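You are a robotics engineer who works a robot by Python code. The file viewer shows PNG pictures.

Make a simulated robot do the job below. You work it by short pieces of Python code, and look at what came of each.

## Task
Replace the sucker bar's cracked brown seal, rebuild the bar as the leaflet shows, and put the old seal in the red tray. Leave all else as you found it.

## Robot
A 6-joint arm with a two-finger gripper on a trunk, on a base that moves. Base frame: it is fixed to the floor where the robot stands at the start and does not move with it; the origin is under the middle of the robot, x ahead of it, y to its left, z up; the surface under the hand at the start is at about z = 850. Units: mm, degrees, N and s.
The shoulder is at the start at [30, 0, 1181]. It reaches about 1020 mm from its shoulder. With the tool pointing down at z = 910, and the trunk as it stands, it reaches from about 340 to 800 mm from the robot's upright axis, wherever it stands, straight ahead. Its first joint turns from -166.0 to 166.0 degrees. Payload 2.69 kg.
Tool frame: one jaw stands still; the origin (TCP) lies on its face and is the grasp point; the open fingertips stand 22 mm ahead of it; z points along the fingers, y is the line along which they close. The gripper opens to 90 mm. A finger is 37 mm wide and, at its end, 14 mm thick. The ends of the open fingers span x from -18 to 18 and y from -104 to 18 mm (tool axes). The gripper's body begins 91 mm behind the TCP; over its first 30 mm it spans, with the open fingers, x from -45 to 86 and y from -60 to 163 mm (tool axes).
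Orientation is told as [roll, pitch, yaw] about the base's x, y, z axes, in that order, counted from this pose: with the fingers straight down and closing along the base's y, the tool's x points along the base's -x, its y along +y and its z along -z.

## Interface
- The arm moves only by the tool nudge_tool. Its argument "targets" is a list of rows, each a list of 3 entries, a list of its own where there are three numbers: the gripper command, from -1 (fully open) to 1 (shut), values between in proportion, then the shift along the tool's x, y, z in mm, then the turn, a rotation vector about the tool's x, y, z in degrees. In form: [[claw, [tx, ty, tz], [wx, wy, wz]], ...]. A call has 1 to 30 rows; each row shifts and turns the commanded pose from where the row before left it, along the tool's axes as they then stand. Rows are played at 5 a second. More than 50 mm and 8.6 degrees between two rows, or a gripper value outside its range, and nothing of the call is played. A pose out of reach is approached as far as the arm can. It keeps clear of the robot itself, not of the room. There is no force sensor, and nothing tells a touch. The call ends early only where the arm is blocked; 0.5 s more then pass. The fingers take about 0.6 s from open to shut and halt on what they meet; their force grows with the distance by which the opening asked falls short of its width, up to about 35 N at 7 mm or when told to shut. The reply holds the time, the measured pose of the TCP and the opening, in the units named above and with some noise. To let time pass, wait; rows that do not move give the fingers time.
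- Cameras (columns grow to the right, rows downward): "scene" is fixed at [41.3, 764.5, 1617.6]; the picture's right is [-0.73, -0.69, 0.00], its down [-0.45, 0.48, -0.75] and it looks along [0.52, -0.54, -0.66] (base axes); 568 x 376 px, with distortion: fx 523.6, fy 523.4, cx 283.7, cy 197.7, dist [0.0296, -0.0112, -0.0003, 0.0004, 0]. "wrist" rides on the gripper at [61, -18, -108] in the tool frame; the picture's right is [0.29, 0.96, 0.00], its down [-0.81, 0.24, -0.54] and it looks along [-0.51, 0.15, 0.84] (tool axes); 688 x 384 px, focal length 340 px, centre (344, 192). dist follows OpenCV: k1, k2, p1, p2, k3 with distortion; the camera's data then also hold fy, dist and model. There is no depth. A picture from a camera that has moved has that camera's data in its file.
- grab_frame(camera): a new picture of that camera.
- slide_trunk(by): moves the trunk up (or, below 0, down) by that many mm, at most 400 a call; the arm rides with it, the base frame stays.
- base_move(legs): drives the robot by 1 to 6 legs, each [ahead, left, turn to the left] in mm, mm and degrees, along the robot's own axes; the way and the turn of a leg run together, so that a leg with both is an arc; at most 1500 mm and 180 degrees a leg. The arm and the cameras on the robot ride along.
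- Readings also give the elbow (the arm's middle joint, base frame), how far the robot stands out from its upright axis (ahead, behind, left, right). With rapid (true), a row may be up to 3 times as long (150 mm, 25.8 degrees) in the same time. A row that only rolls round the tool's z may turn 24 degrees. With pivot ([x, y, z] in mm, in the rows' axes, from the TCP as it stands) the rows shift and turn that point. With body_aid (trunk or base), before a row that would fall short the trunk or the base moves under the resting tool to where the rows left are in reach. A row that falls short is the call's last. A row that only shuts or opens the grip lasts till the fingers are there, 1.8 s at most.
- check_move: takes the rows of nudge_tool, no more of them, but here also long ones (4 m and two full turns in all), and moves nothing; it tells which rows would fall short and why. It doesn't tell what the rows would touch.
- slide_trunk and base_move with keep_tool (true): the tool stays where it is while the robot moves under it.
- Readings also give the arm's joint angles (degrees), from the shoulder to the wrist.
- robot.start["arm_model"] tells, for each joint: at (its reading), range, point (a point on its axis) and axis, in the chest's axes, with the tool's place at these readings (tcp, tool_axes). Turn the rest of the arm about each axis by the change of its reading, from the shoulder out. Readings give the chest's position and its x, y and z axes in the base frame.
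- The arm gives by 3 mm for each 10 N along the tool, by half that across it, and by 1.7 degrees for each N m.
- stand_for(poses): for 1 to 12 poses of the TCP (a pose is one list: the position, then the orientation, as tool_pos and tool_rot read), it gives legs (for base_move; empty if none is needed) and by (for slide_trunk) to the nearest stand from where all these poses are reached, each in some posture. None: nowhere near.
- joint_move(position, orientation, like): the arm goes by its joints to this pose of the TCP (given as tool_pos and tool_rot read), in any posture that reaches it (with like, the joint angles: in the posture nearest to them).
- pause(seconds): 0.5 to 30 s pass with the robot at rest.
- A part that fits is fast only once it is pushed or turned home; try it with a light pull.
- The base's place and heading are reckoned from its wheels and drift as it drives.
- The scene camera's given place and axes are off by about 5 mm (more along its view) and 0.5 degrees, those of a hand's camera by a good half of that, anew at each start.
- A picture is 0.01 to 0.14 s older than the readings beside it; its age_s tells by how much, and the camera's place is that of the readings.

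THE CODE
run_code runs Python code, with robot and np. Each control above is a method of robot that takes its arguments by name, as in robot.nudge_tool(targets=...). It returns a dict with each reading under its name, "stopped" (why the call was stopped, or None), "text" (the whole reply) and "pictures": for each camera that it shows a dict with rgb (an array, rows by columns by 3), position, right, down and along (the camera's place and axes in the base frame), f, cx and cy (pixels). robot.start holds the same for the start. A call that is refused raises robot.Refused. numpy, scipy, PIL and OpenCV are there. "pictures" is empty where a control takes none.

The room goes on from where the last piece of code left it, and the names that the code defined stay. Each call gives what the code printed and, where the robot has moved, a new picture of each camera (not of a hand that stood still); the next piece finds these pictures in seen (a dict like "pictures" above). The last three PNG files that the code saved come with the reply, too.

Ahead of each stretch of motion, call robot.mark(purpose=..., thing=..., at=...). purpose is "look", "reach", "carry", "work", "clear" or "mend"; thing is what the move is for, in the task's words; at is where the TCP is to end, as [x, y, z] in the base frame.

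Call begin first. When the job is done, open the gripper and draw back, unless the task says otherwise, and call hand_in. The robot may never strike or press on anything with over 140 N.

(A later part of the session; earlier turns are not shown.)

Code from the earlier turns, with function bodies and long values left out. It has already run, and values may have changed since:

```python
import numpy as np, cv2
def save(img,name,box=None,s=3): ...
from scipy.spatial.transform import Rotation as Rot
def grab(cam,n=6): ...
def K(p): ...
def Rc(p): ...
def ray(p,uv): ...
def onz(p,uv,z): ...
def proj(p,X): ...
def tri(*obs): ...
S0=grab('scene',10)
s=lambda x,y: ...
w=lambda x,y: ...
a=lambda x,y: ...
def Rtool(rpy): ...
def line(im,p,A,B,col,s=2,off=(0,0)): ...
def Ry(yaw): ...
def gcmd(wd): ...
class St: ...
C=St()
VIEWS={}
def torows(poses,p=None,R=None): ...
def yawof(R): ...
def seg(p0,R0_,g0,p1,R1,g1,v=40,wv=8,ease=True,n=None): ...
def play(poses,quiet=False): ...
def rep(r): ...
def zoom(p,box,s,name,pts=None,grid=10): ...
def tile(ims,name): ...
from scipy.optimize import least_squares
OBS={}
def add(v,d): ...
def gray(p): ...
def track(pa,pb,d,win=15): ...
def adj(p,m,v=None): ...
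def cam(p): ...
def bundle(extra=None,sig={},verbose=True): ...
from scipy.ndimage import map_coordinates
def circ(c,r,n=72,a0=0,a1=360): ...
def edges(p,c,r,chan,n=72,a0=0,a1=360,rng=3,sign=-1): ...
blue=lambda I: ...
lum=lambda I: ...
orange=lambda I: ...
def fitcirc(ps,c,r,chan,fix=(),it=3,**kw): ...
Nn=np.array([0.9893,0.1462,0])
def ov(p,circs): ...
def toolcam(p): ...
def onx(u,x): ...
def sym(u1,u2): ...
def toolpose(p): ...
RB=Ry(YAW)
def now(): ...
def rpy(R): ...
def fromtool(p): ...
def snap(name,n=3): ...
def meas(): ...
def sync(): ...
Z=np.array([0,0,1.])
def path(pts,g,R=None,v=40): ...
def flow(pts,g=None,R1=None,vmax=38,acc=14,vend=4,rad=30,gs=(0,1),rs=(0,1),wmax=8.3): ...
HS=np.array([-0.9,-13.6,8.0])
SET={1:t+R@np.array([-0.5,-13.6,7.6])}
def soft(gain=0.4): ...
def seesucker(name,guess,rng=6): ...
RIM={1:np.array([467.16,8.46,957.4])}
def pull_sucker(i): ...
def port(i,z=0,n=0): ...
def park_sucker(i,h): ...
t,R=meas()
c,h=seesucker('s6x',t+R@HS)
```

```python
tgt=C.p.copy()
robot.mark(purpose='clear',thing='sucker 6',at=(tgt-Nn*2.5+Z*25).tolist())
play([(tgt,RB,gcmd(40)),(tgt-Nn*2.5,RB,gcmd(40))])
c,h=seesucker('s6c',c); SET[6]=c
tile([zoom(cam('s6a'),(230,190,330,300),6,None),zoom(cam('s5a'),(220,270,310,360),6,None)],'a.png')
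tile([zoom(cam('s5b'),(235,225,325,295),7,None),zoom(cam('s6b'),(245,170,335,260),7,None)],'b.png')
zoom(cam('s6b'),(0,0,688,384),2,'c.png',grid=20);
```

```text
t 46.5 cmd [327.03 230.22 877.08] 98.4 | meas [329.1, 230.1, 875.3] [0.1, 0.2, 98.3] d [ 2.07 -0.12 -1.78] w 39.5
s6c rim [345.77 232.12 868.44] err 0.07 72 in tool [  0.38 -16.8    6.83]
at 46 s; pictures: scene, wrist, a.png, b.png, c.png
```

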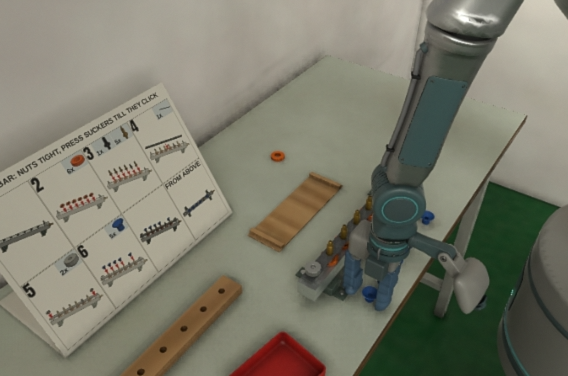

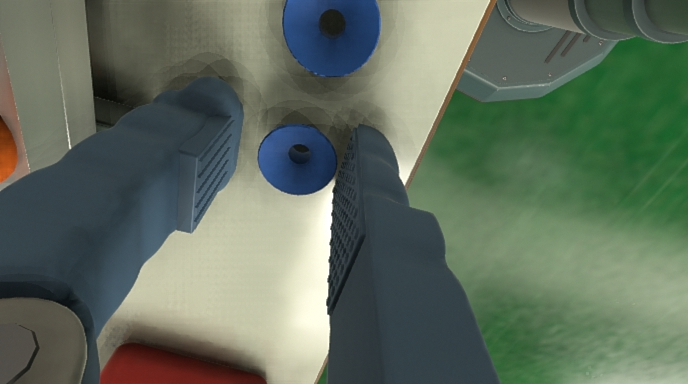

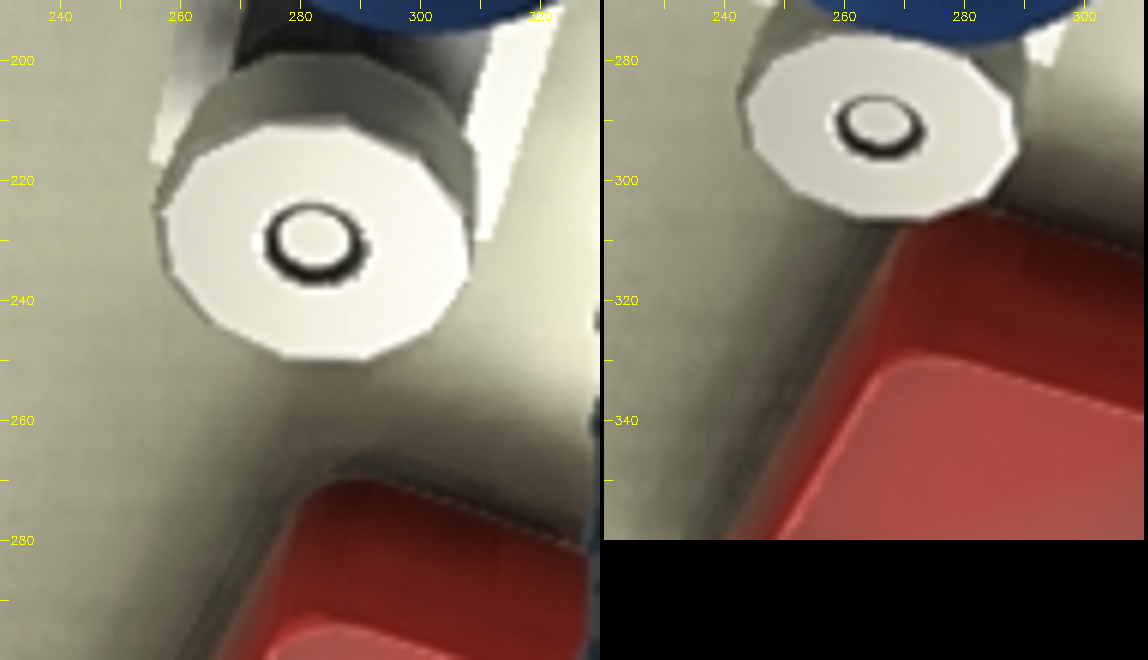

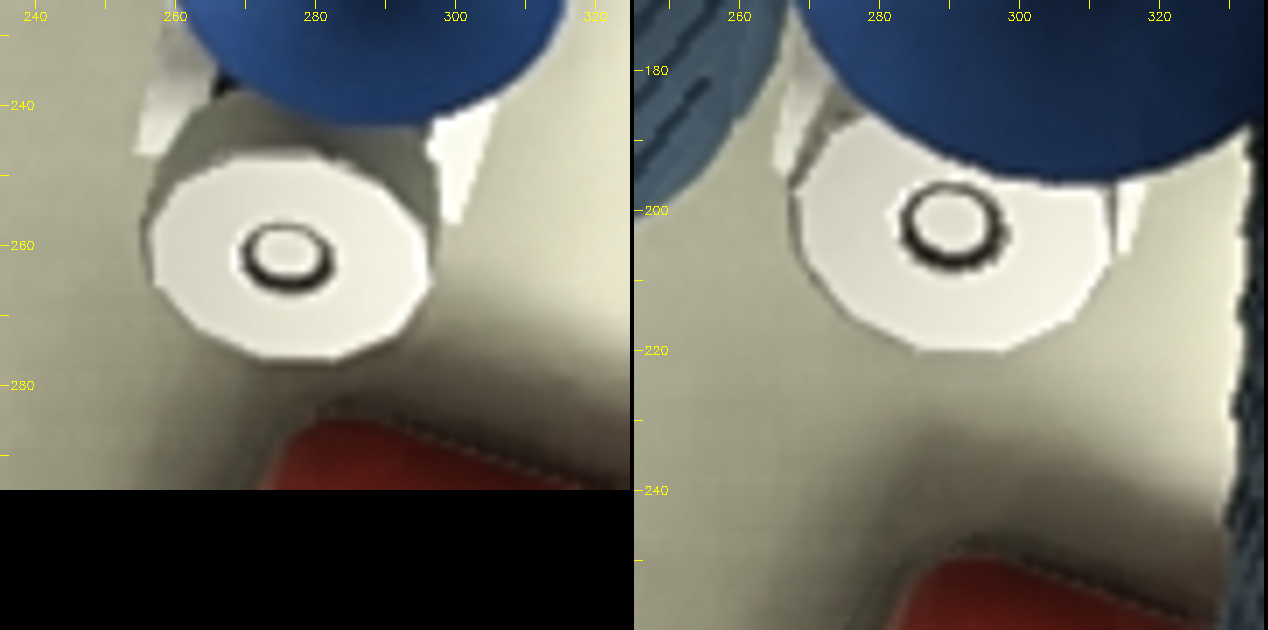

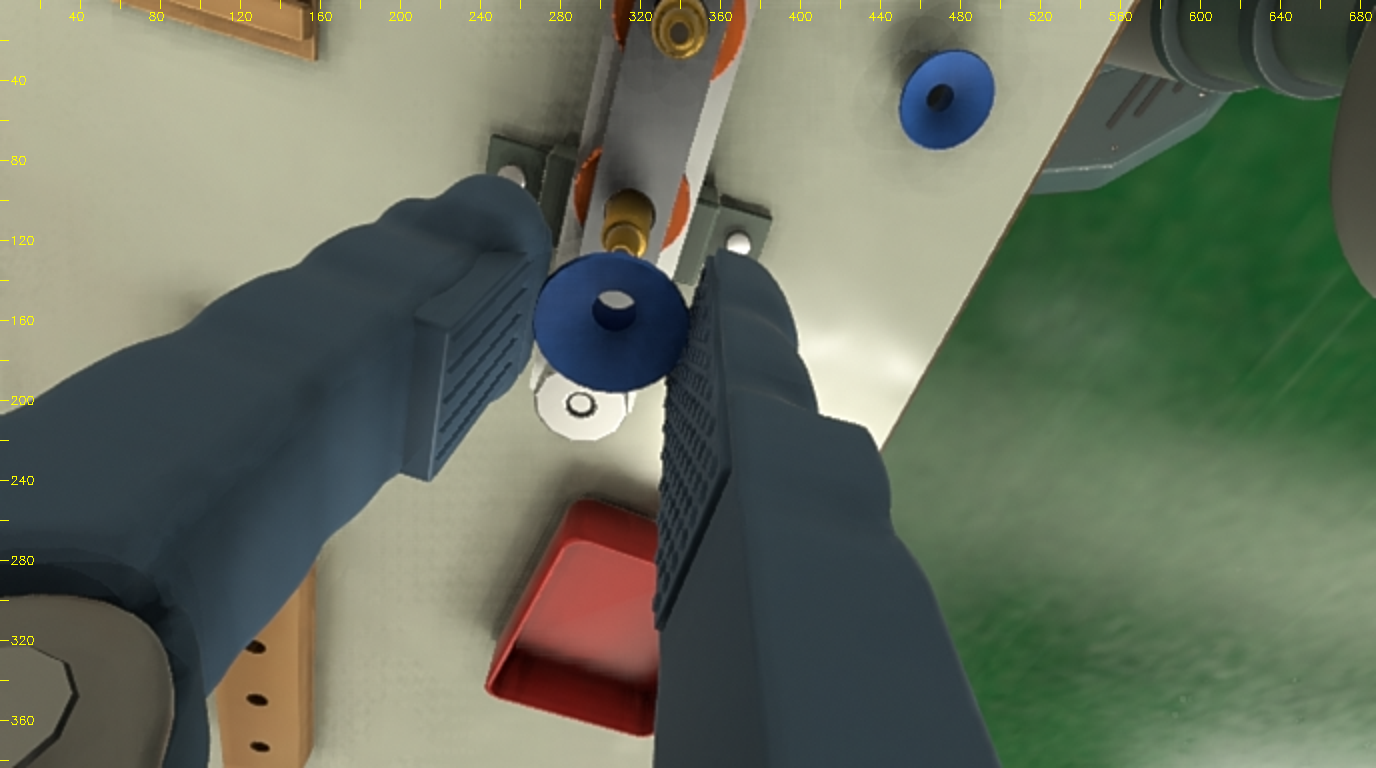

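```python
print(tri((cam('s6a'),(282.7,230.7)),(cam('s5a'),(220+(881-604)/6,270+128/6)),(cam('s5b'),(235+288/7,225+260/7)),(cam('s6b'),(245+(953-634)/7,170+227/7)),(cam('S'),s(226,935))))
def polyfit12(p,c,r,a0=0,a1=360,rng=3,sign=0):
    c=np.array(c,float)
    for _ in range(3):
        E=edges(p,c,r,lum,n=120,a0=a0,a1=a1,rng=rng,sign=sign); Q=np.array([onz(p,u,c[2]) for u in E])[:,:2]
        best=None
        for ph in range(0,30,5):
            def f(x):
                d=Q-x[:2]; th=np.degrees(np.arctan2(d[:,1],d[:,0])); return np.linalg.norm(d,axis=1)*np.cos(np.radians((th-x[3]+15)%30-15))-x[2]
            so=least_squares(f,[*c[:2],r,ph],loss='cauchy',f_scale=0.1)
            if best is None or so.cost<best.cost: best=so
        c[:2]=best.x[:2]; r=best.x[2]+0.15
    return c,round(best.x[2],2),round(best.x[3]%30,1),round(float(np.median(np.abs(best.fun))),2)
NB=port(6+55/48,933)
for v in ['s6a','s5b','s5a']: print(v,polyfit12(cam(v),onz(cam(v),{'s6a':(282.7,230.7),'s5b':(276.1,262.1),'s5a':(266.2,291.3)}[v],933),14,sign=-1))
for v,u in [('w1',(336,102.9)),('w0',(465.6,65.6)),('g1b',(337.4,2))]: print(v,polyfit12(cam(v),onz(cam(v),u,933),14))
p=cam('s6a'); c=polyfit12(p,onz(p,(282.7,230.7),933),14,sign=-1)[0]
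print('bottom',fitcirc([p],(*c[:2],921),14.2,lum,fix='xyr',a0=240,a1=320,n=20,rng=3,sign=0))
# strip hole level from the plug
for v in ['w0','w2b','g1b']:
    print(v,onz(cam(v),OBS[(v,'plug')],939.7))
cs=[(port(i,921),7) for i in (1,2,3)]+[(port(i,914),15) for i in (1,2,3)]
zoom(cam('w0'),(420,20,688,120),5.5,'a.png',ov(cam('w0'),cs));
cs=[(port(i,921),7) for i in (1,2,3)]+[(port(i,914),15) for i in (1,2,3)]+[(port(i,906),15) for i in (1,2,3)]
zoom(cam('pk1'),(0,0,240,220),5,'b.png',ov(cam('pk1'),cs));
```

```text
(array([423.3 , 301.35, 931.18]), [0.8, 0.1, 0.7, 0.5, 0.1])
s6a (array([424.05, 299.51, 933.  ]), np.float64(12.8), np.float64(23.7), 0.08)
s5b (array([422.68, 299.61, 933.  ]), np.float64(12.91), np.float64(23.4), 0.06)
s5a (array([423.35, 299.19, 933.  ]), np.float64(12.95), np.float64(24.5), 0.07)
w1 (array([475.51, -45.92, 933.  ]), np.float64(13.06), np.float64(24.5), 0.14)
w0 (array([475.44, -46.11, 933.  ]), np.float64(13.07), np.float64(23.7), 0.16)
g1b (array([475.35, -46.7 , 933.  ]), np.float64(13.52), np.float64(25.2), 0.1)
bottom (array([424.05, 299.51, 924.06,  14.2 ]), 0.10980652632795795, 19)
w0 [459.99  55.16 939.7 ]
w2b [459.41  56.22 939.7 ]
g1b [459.82  55.23 939.7 ]
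at 46 s; pictures: a.png, b.png
```

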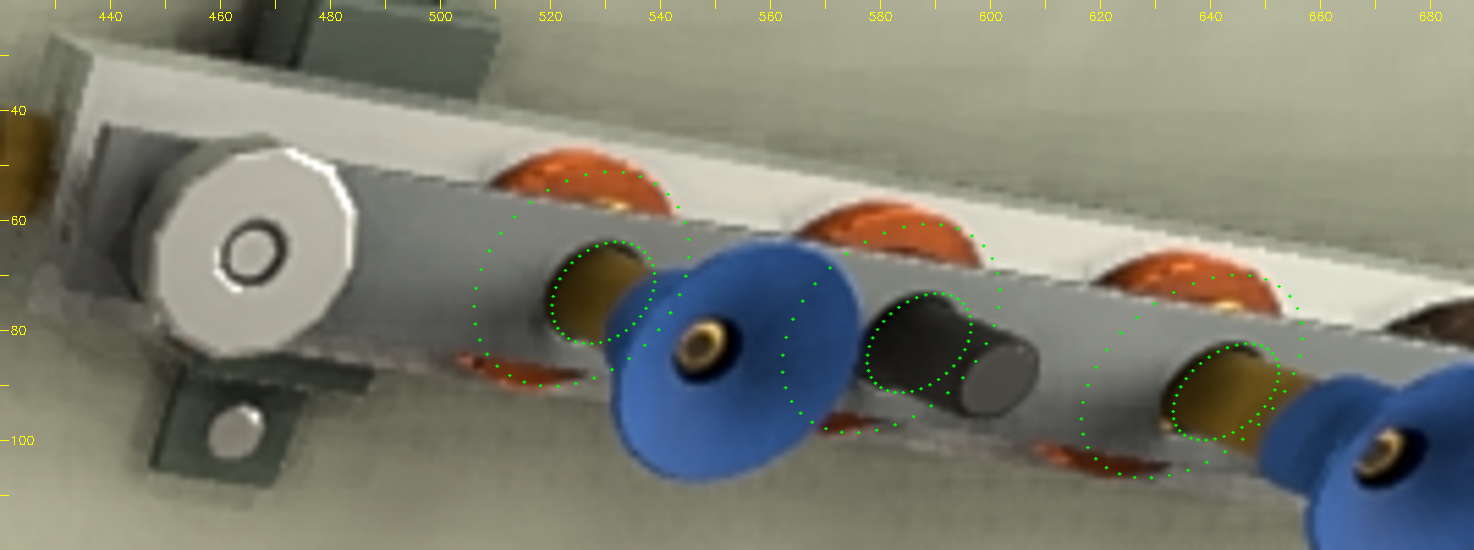

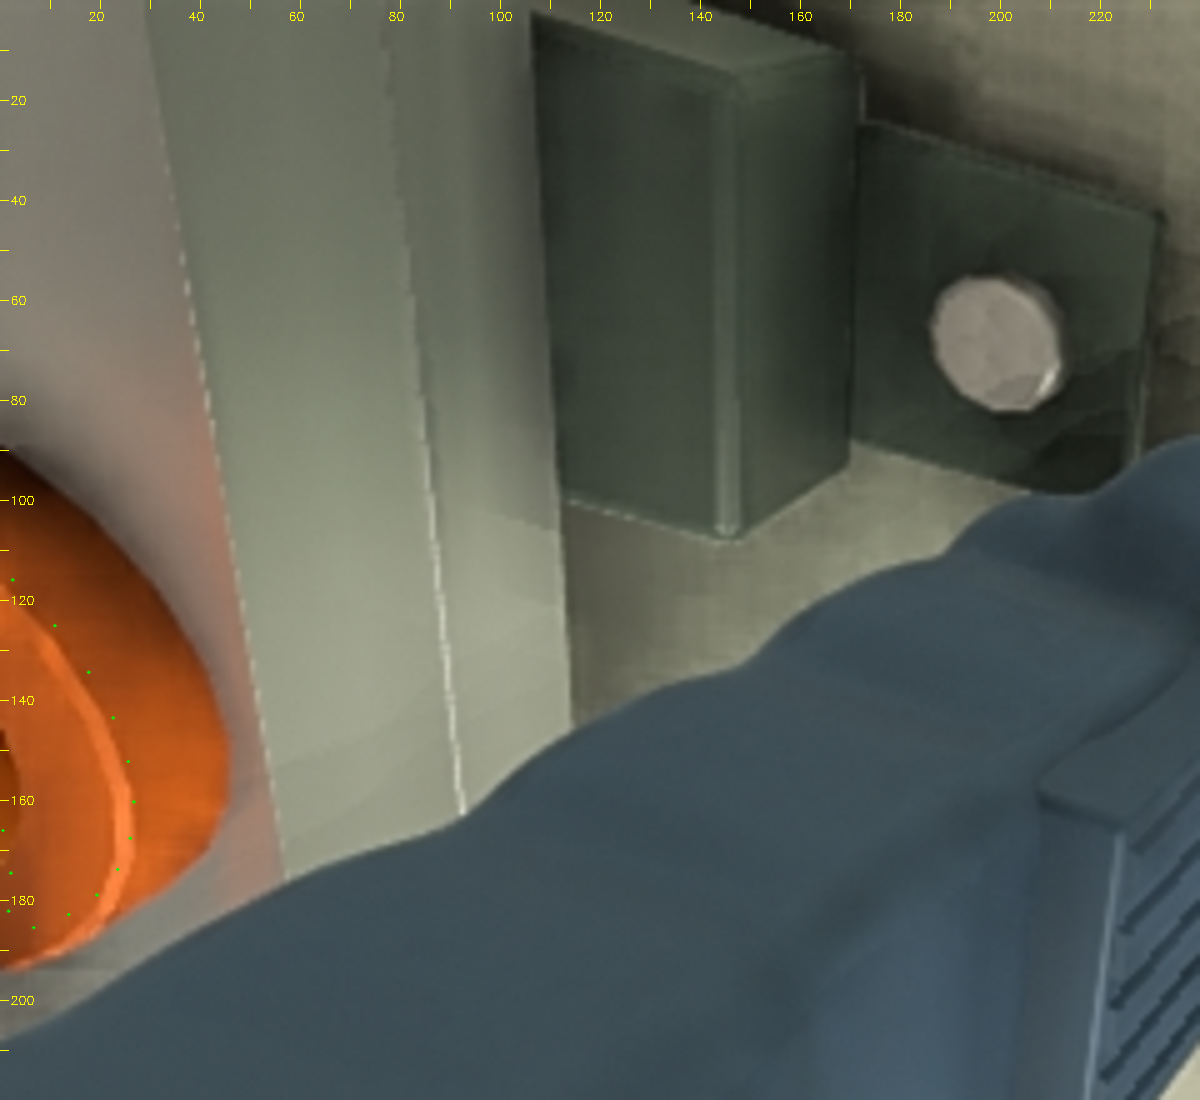

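```python
p=cam('pk1')
print('seal top',fitcirc([p],port(1,906),14.5,lum,fix='xyr',a0=130,a1=215,n=20,rng=4,sign=-1))
for r_ in (14,14.5,15): print('seal bottom',r_,fitcirc([p],port(1,897),r_,orange,fix='xyr',a0=175,a1=235,n=20,rng=6,sign=-1))
print('seal top w0',fitcirc([cam('w0'),cam('g1b')],port(2,906),14.5,orange,fix='xy',n=72,rng=3,sign=-1))
S2=grab('scene',12); VIEWS['S2']=S2
t,R=meas()
zoom(cam(S2),(335,265,400,320),16,'a.png',proj(cam(S2),[t+R@np.array([x,y,z]) for y in (0,-40) for z in (22,12,0) for x in (-15,0,15)]));
tile([zoom(cam('s6c'),(150,65,250,240),6,None),zoom(cam('s6x'),(190,65,290,250),6,None)],'b.png')
zoom(cam('w0'),(0,0,100,200),5,'c.png');
```

```text
seal top (array([467.1 ,   8.4 , 906.04,  14.5 ]), 0.21604677693829544, 11)
seal bottom 14 (array([467.1 ,   8.4 , 898.61,  14.  ]), 0.12062102964142962, 20)
seal bottom 14.5 (array([467.1,   8.4, 899.1,  14.5]), 0.12175762547999813, 20)
seal bottom 15 (array([467.1 ,   8.4 , 896.34,  15.  ]), 0.1588216128130675, 11)
seal top w0 (array([460.08,  55.89, 908.05,  16.59]), 0.4129961816101453, 52)
at 46 s; pictures: a.png, b.png, c.png
```

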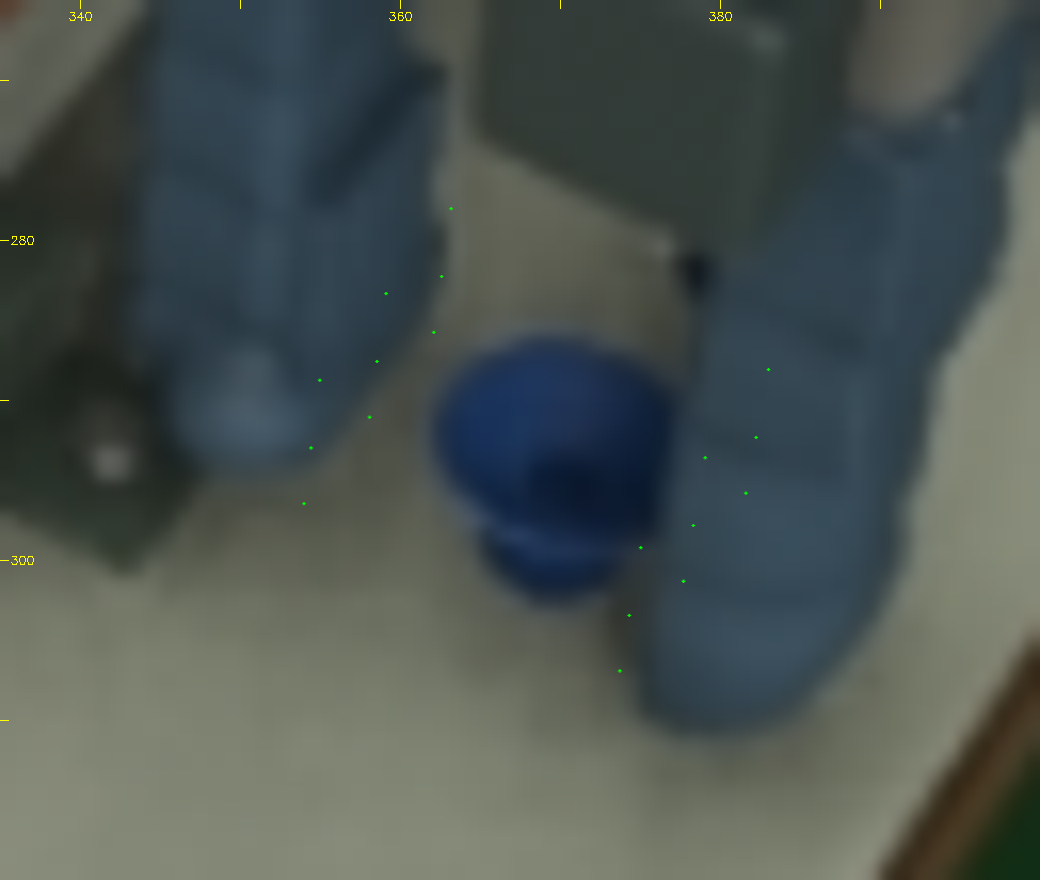

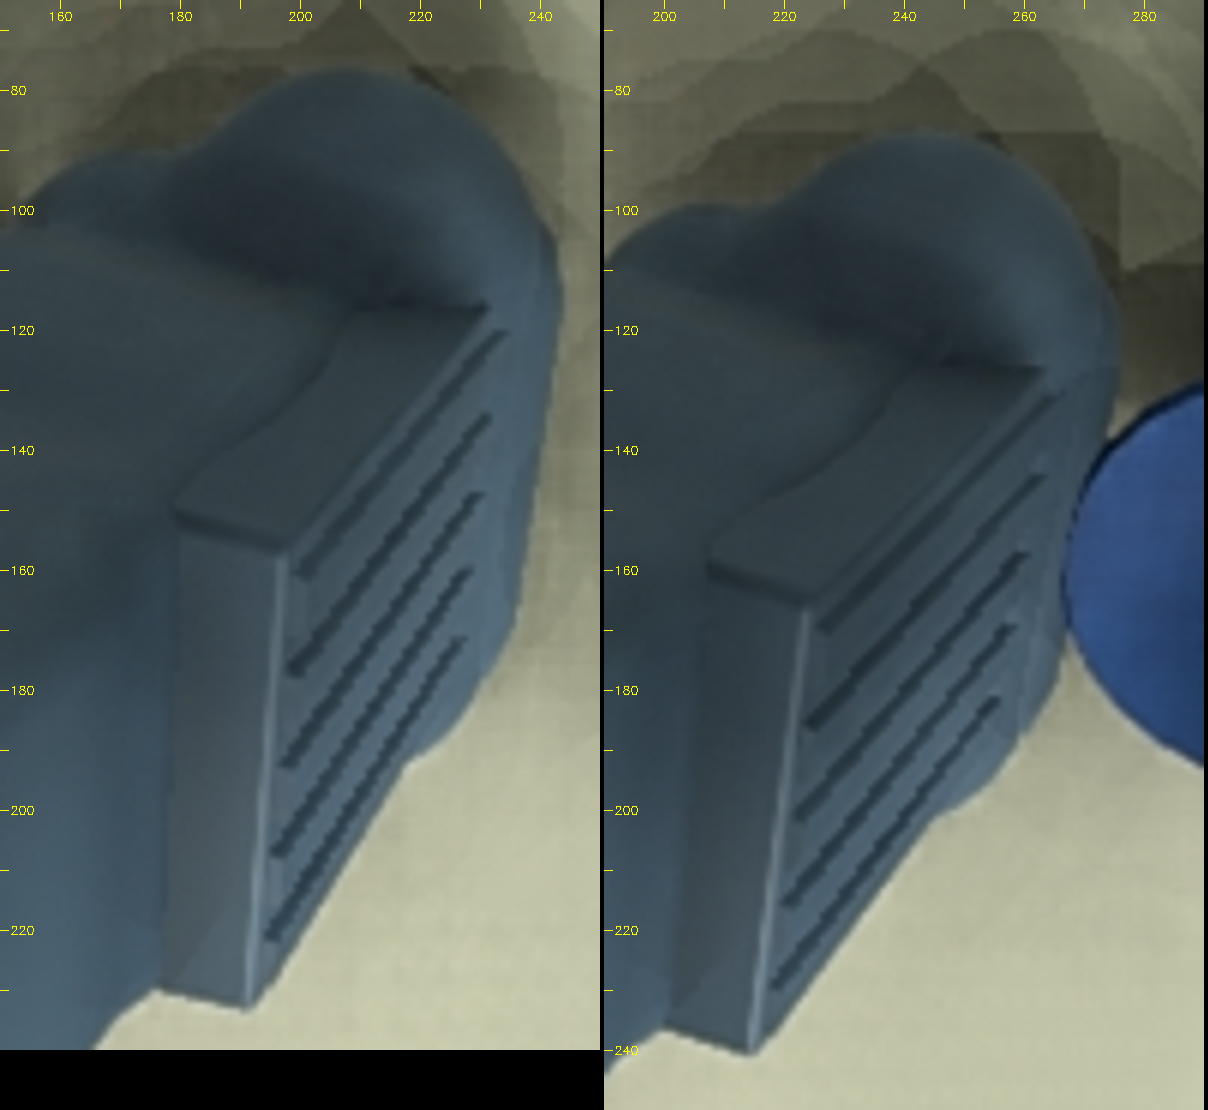

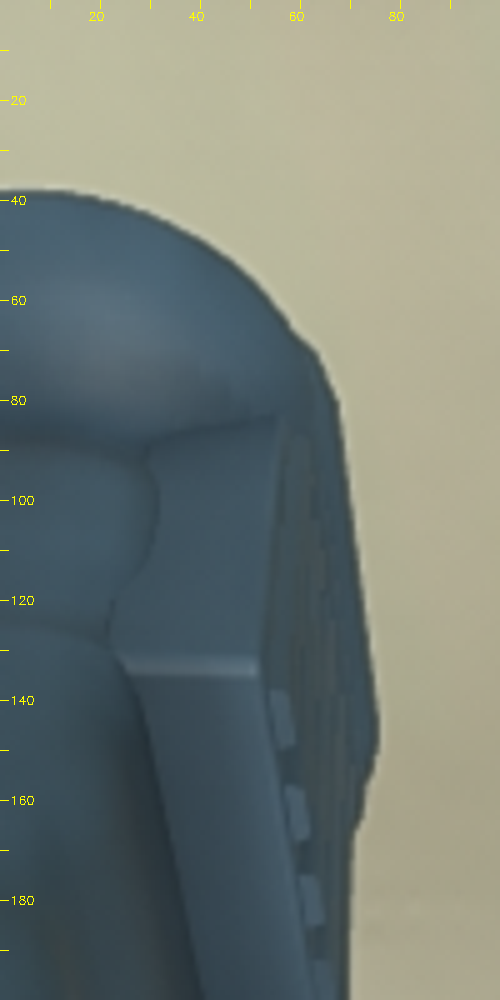

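```python
tc=toolcam(VIEWS['w2b'])
def back(u):
    return [onx(u,x)[1:].round(1).tolist() for x in (8,11,14)]
zoom(cam('s6c'),(0,60,260,384),4,'a.png')
zoom(cam('s6x'),(0,60,290,384),4,'b.png')
for wd,(b1,b2) in {39.5:((197,157),(191.5,233)),27.8:((223.5,166),(214.5,241))}.items(): print(wd,sym(b1,b2))
print('lip',sym((243.5,115),(235.5,168)),sym((276,124),(265.5,178)))
for u in [(210,76.5),(183,89),(168,90),(152,101)]: print(u,back(u))
```

```text
39.5 (np.float64(13.117363230765129), array([ 13.12, -42.16, -28.72]), array([-0.2 , -0.06]))
27.8 (np.float64(13.164676805693134), array([ 13.16, -35.06, -29.88]), array([-0.21, -0.05]))
lip (np.float64(11.258744163176518), array([ 11.26, -39.55,  10.28]), array([-0.02, -0.  ])) (np.float64(11.720794966484133), array([ 11.72, -27.65,   9.27]), array([-0.27, -0.02]))
(210, 76.5) [[-64.0, 50.0], [-61.4, 41.1], [-58.8, 32.3]]
(183, 89) [[-66.8, 26.6], [-64.0, 19.1], [-61.3, 11.5]]
(168, 90) [[-70.3, 21.5], [-67.4, 14.3], [-64.4, 7.0]]
(152, 101) [[-70.1, 8.2], [-67.1, 1.7], [-64.2, -4.8]]
at 46 s; pictures: a.png, b.png
```

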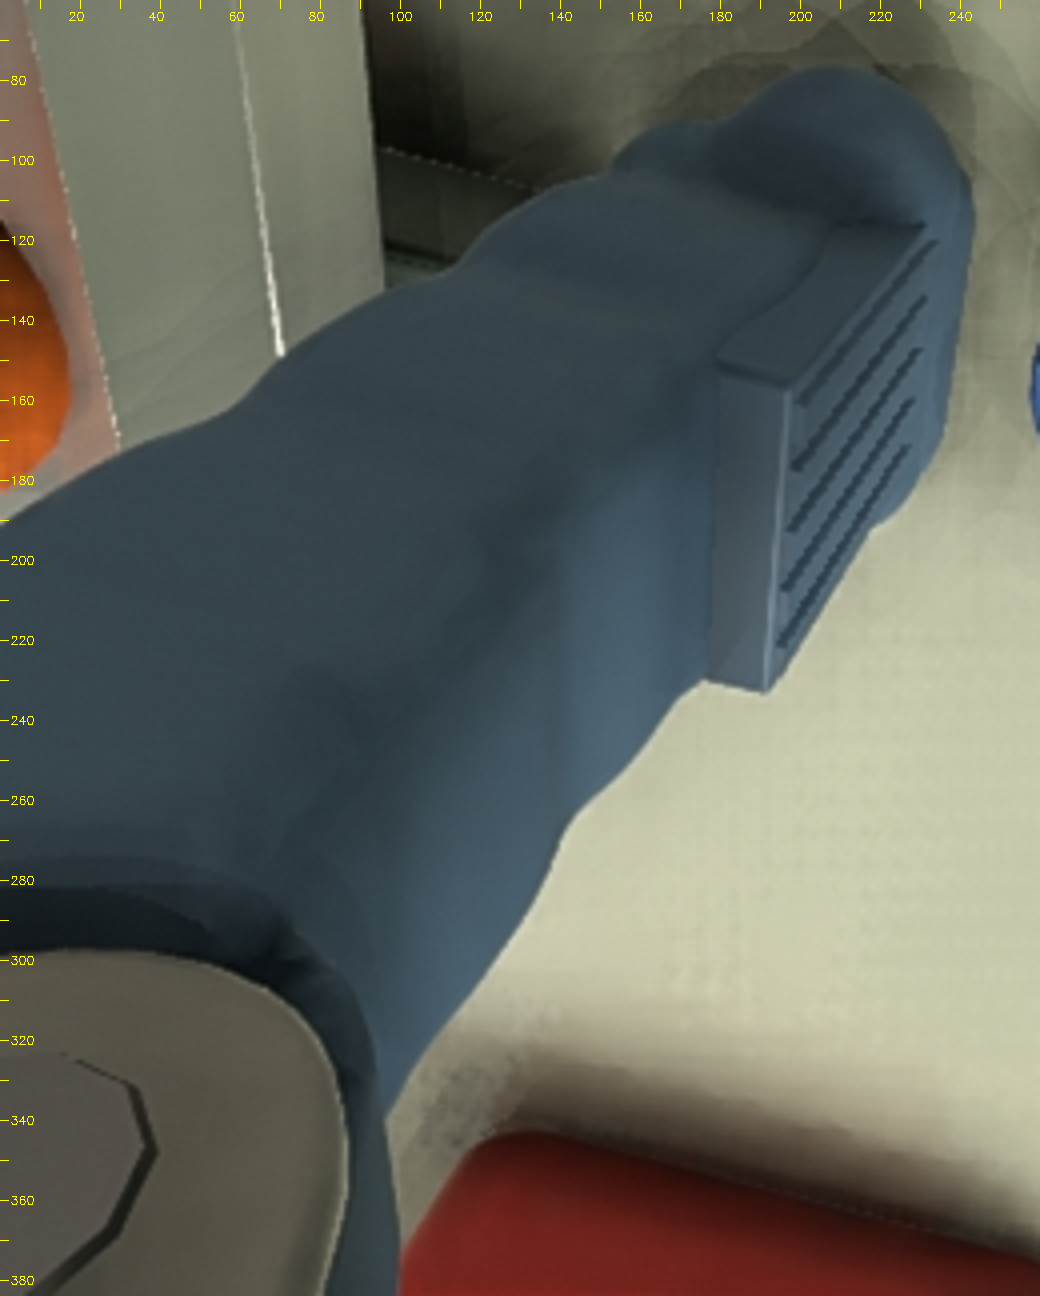

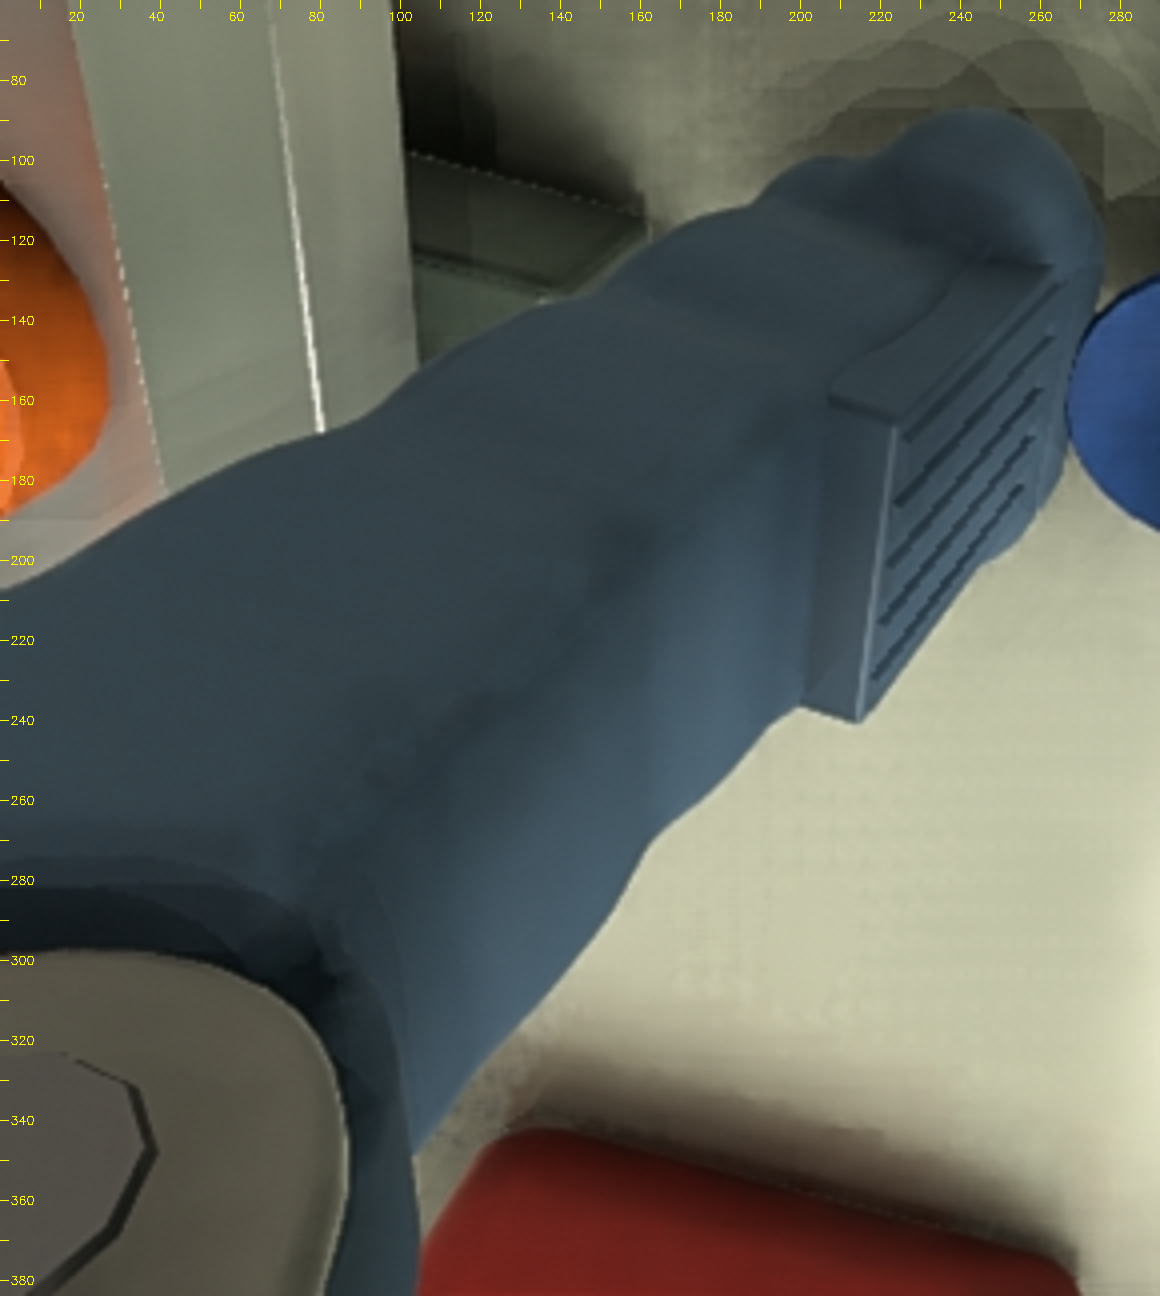

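```python
p=cam('s6a'); c=polyfit12(p,onz(p,(282.7,230.7),932),13.2,sign=-1); print(c); c=c[0]
print('bottom',fitcirc([p],(*c[:2],922),13.1,lum,fix='xyr',a0=245,a1=315,n=20,rng=3,sign=0))
def lineedge(p,A,B,n=25,rng=3,chan=lum):
    img=chan(p['rgb']); Uv=proj(p,np.linspace(A,B,n)); d=Uv[-1]-Uv[0]; nn=np.array([d[1],-d[0]])/np.linalg.norm(d); ts=np.arange(-rng,rng+.01,.1); out=[]
    for u in Uv:
        q=u+ts[:,None]*nn; v=map_coordinates(img,[q[:,1]-.5,q[:,0]-.5],order=1); g=np.abs(np.convolve(np.gradient(v),np.ones(9)/9,'same')); i=np.argmax(g)
        if 4<i<len(ts)-5: out.append(q[i])
    return np.array(out)
# strip holes: centre of the dark ring in several views
for v,i in [('g1b',2),('g1b',3),('l1',1),('l1',3),('s3b',3),('s4b',4),('s5b',5),('s6b',6)]:
    print(v,i,fitcirc([cam(v)],port(i,920),7,lum,fix='xy',a0=190,a1=370,n=30,rng=3,sign=1))
def Rt(yaw,phi): return Ry(yaw)@Rot.from_euler('x',-phi,degrees=True).as_matrix()
PHI=12
def nutpose(c,yaw,gap=0,phi=PHI,dz=0): return np.array(c)-Ry(yaw)@np.array([0,-9.8-gap,10.5+dz]),Rt(yaw,phi)
NB=np.array([423.5,300.3,932]); NA=np.array([475.3,-46.2,932.5])
for N_,ys in [(NB,np.arange(53.7,230,10)),(NA,np.arange(53.7,190,10)),(NA,np.arange(53.7,-190,-10))]:
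    rows=torows([(*nutpose(N_,y),0) for y in ys]); print(ys[0],ys[-1],len(ys),robot.check_move(targets=rows)['text'])
cs=[((*c[:2],932),13.2),((*c[:2],922),13.2),((*c[:2],920),13.2)]
zoom(cam(S2),(295,250,335,295),20,'a.png',ov(cam(S2),cs[:2]));
zoom(cam(S0),(295,250,335,295),20,'b.png');
```

```text
(array([423.92, 300.33, 932.  ]), np.float64(12.89), np.float64(23.7), 0.08)
bottom (array([423.92, 300.33, 921.1 ,  13.1 ]), 0.12122800558268487, 20)
g1b 2 (array([460.08,  55.89, 919.11,   7.32]), 0.26197118400052055, 29)
g1b 3 (array([453.06, 103.37, 918.24,   6.62]), 0.2205029725193639, 30)
l1 1 (array([467.1 ,   8.4 , 924.45,   7.64]), 0.13173660298912893, 27)
l1 3 (array([453.06, 103.37, 919.47,   6.06]), 0.24988582941181559, 30)
s3b 3 (array([453.06, 103.37, 923.87,   8.24]), 0.2794486072943503, 23)
s4b 4 (array([446.05, 150.86, 908.97,   4.27]), 0.28038421365318067, 22)
s5b 5 (array([439.03, 198.35, 914.76,   6.26]), 0.3497341250895323, 27)
s6b 6 (array([432.01, 245.83, 921.39,   7.04]), 0.10656265122223152, 30)
53.7 223.7 18 every row is in reach
53.7 183.7 14 every row is in reach
53.7 -186.3 25 would fall short: row 22, 23, 24, 25 (row 22: joint 6 at its end (1 is at the shoulder); short by 3.0 mm and 10.0 degrees; another posture of the arm reaches the last pose; with body_aid the robot looks for a place from which the rows are in reach)
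at 46 s; pictures: scene, wrist, a.png, b.png
```

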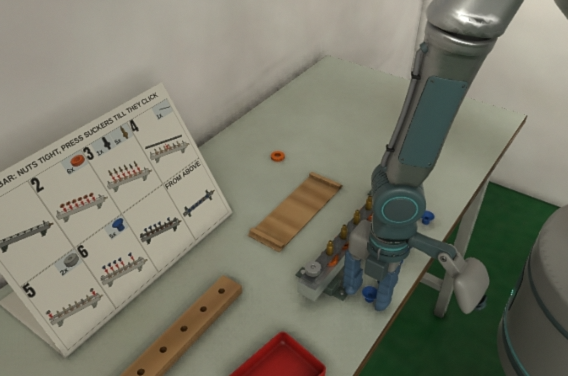

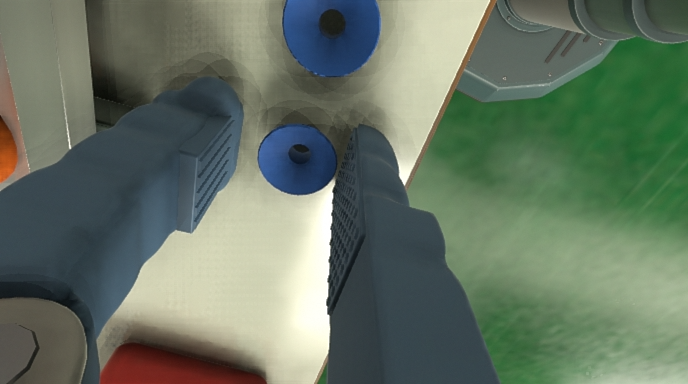

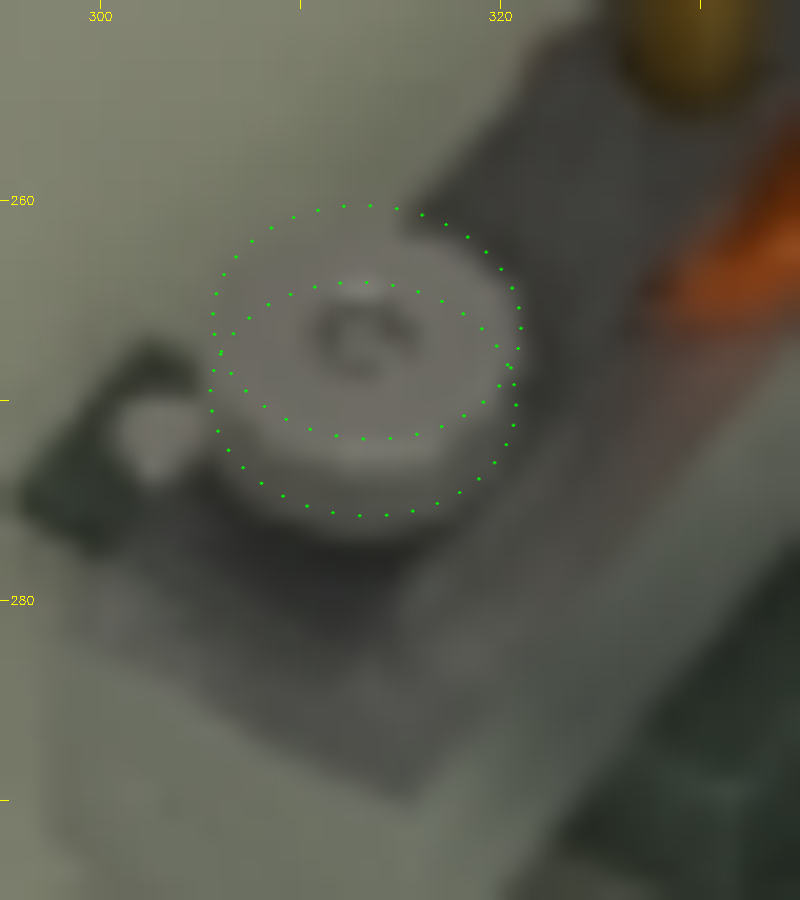

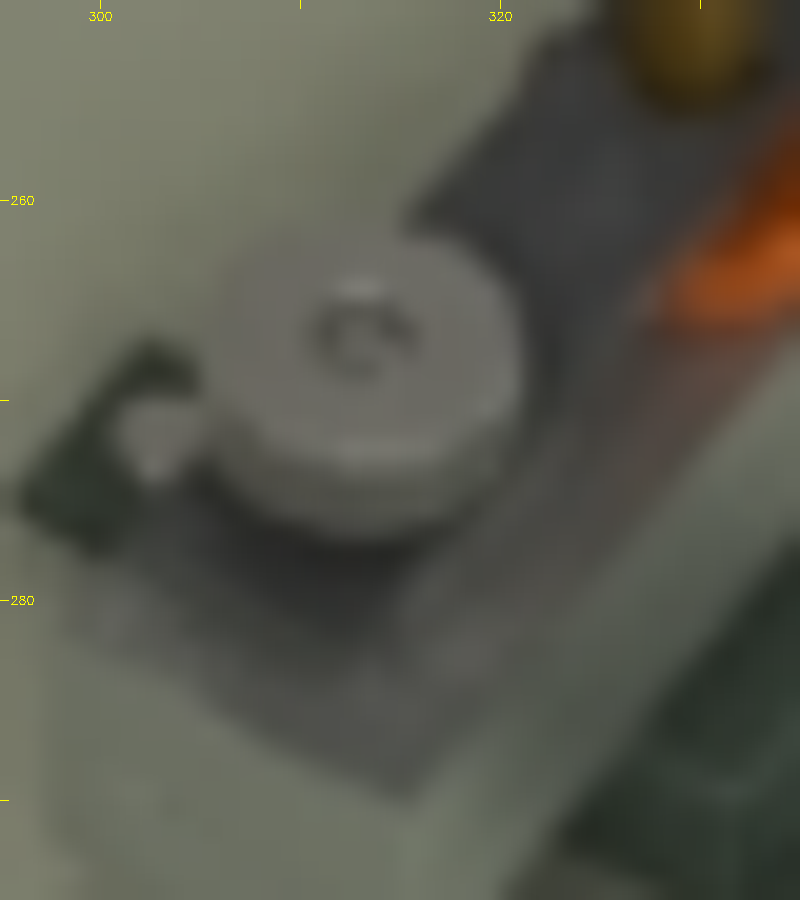

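```python
print(robot.check_move(targets=torows([(*nutpose(NB,y),0) for y in np.arange(53.7,250,10)]))['text'])
C.p=C.p+np.array([0.6,0.2,-0.7])
q,R=nutpose(NB,53.7,gap=3)
robot.mark(purpose='reach',thing='nut at the closed end',at=q.tolist())
up=C.p+Z*45
play(flow([up,[up[0]+0.4*(q[0]-up[0]),up[1]+0.6*(q[1]-up[1]),985],[q[0],q[1],985],q+Z*14],g=gcmd(36),R1=R,rad=[25,40,15],rs=(0.15,0.9)))
p=snap('nb0'); t,R=meas(); print(rpy(C.R))
c=polyfit12(cam(p),NB,13,rng=5); print(c)
zoom(cam(p),(200,40,420,240),5,'a.png',ov(cam(p),[(c[0],13)]));
```

```text
every row is in reach
t 49.0 cmd [413.18 307.88 956.5 ] 53.7 | meas [414.2, 309.4, 956.2] [11.5, -0.1, 53.4] d [ 1.02  1.52 -0.3 ] w 36.3
[12.   0.  53.7]
(array([425.53, 300.97, 932.  ]), np.float64(13.53), np.float64(23.7), 0.08)
at 49 s; pictures: scene, wrist, a.png
```

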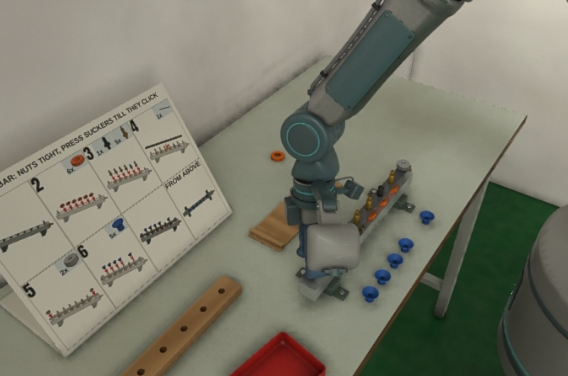

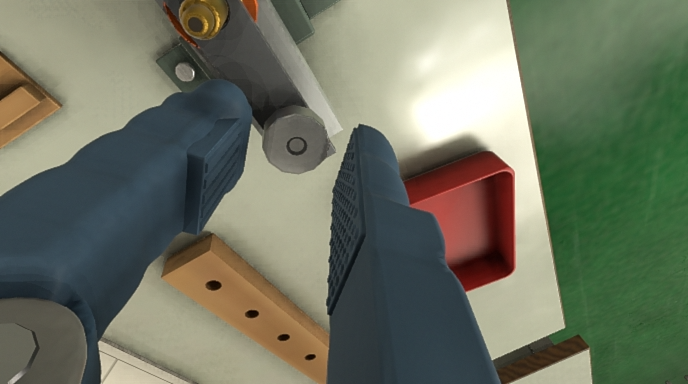

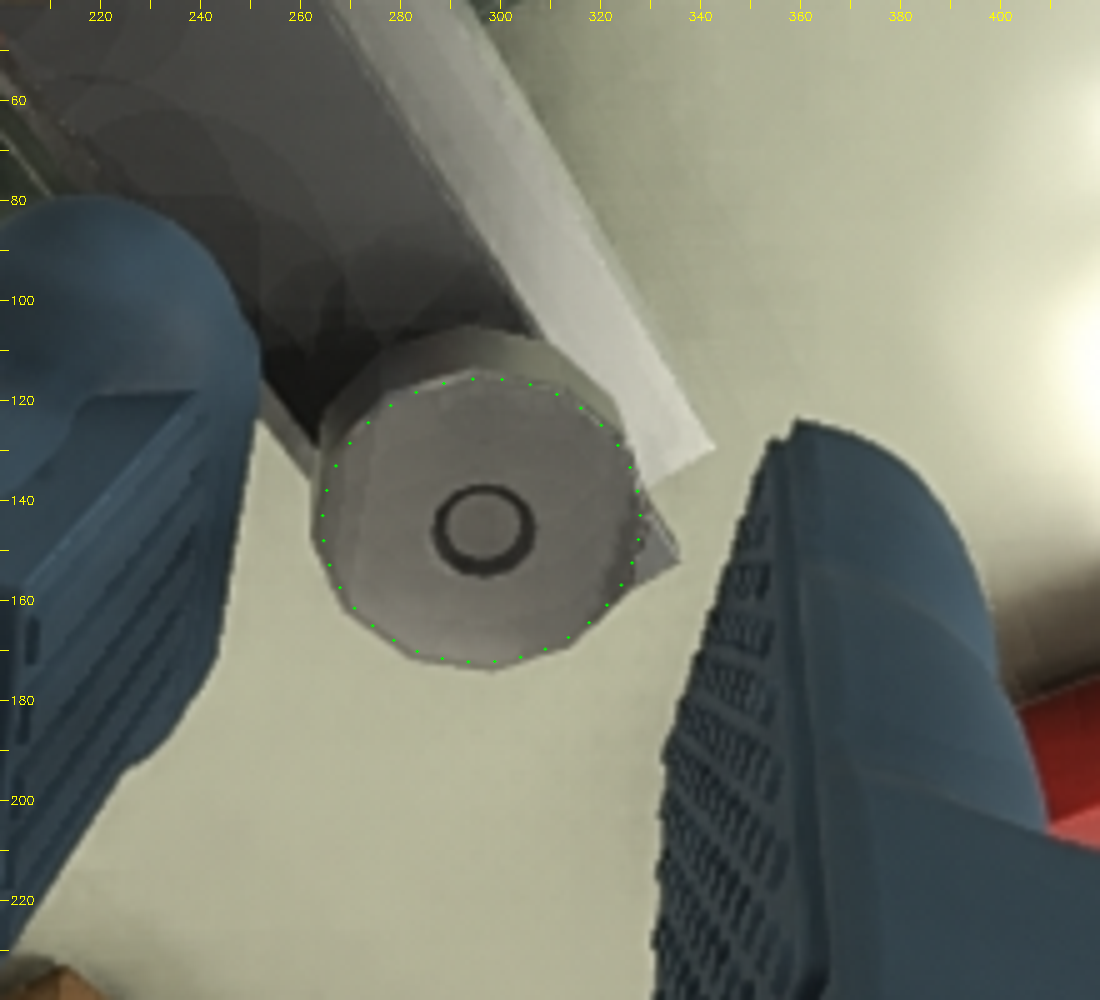

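```python
print(tri((cam('s6a'),(282.7,230.7)),(cam('s6b'),(245+(953-634)/7,170+227/7)),(cam('nb0'),(296.8,146)),(cam('s5b'),(235+288/7,225+260/7))))
PHI=14
def nutpose(c,yaw,gap=0,phi=None,dz=0): return np.array(c)-Ry(yaw)@np.array([0,-9.4-gap,11+dz]),Rt(yaw,PHI if phi is None else phi)
def seenut(name,guess,rng=5,z=None):
    p=snap(name); t,R=meas(); g=np.array(guess,float)
    c=polyfit12(cam(p),g,13.5,rng=rng); print(name,c,'rel',Ry(yawof(C.R)).T@(c[0]-t)); return c
t,R=meas(); cB=c[0]-(t-C.p)      # nut in commanded coordinates
q,R=nutpose(cB,53.7,gap=2.5)
play(seg(C.p,C.R,C.g,q,R,gcmd(35),n=3))
c=seenut('nb1',c[0]); p=VIEWS['nb1']
zoom(cam(p),(200,40,420,240),5,'a.png',ov(cam(p),[(c[0],13.5)]));
```

```text
(array([424.13, 299.03, 934.49]), [0.8, 0.7, 1.3, 1.2])
t 50.3 cmd [414.93 306.49 943.3 ] 53.7 | meas [415.7, 306.7, 944.1] [13.3, 0.1, 53.5] d [0.77 0.21 0.8 ] w 35.5
nb1 (array([424.36, 300.21, 932.  ]), np.float64(13.52), np.float64(24.3), 0.11) rel [  0.1  -10.82  12.1 ]
at 50 s; pictures: scene, wrist, a.png
```

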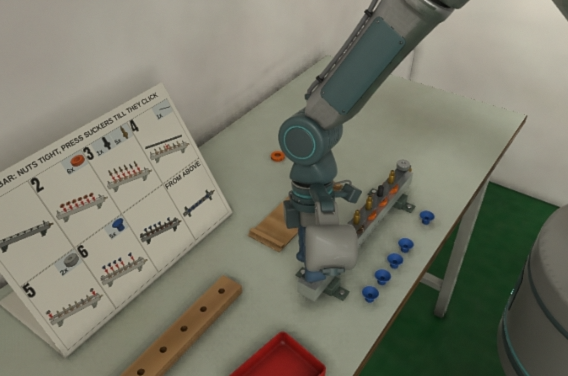

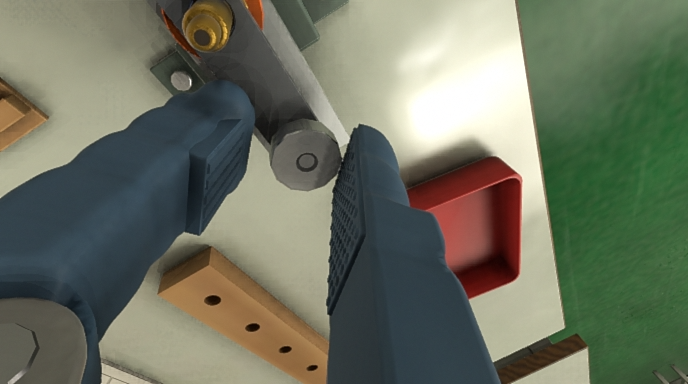

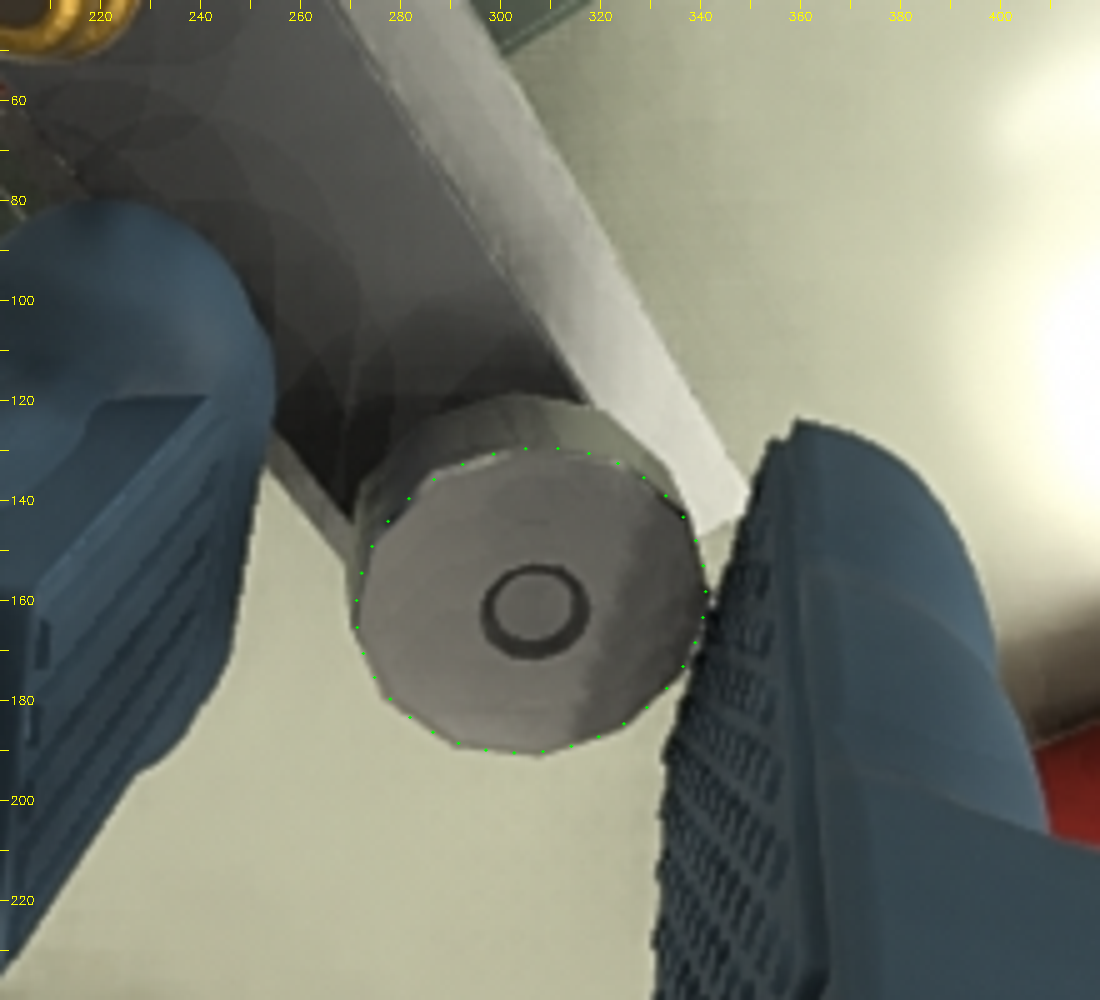

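```python
q=C.p+Ry(53.7)@np.array([0.1,-1.2,0.8]); R=C.R
play([(q,R,gcmd(32)),(q,R,gcmd(16))])
c=seenut('nb2',c[0],rng=3); p=VIEWS['nb2']
zoom(cam(p),(200,40,420,240),5,'a.png',ov(cam(p),[(c[0],13.5)]));
```

```text
t 51.0 cmd [415.84 305.7  942.5 ] 53.7 | meas [416.1, 306.8, 944.8] [14.0, 0.0, 53.5] d [0.26 1.1  2.3 ] w 26.8
nb2 (array([424.19, 301.48, 932.  ]), np.float64(13.65), np.float64(24.6), 0.08) rel [-0.5  -9.66 12.8 ]
at 51 s; pictures: scene, wrist, a.png
```

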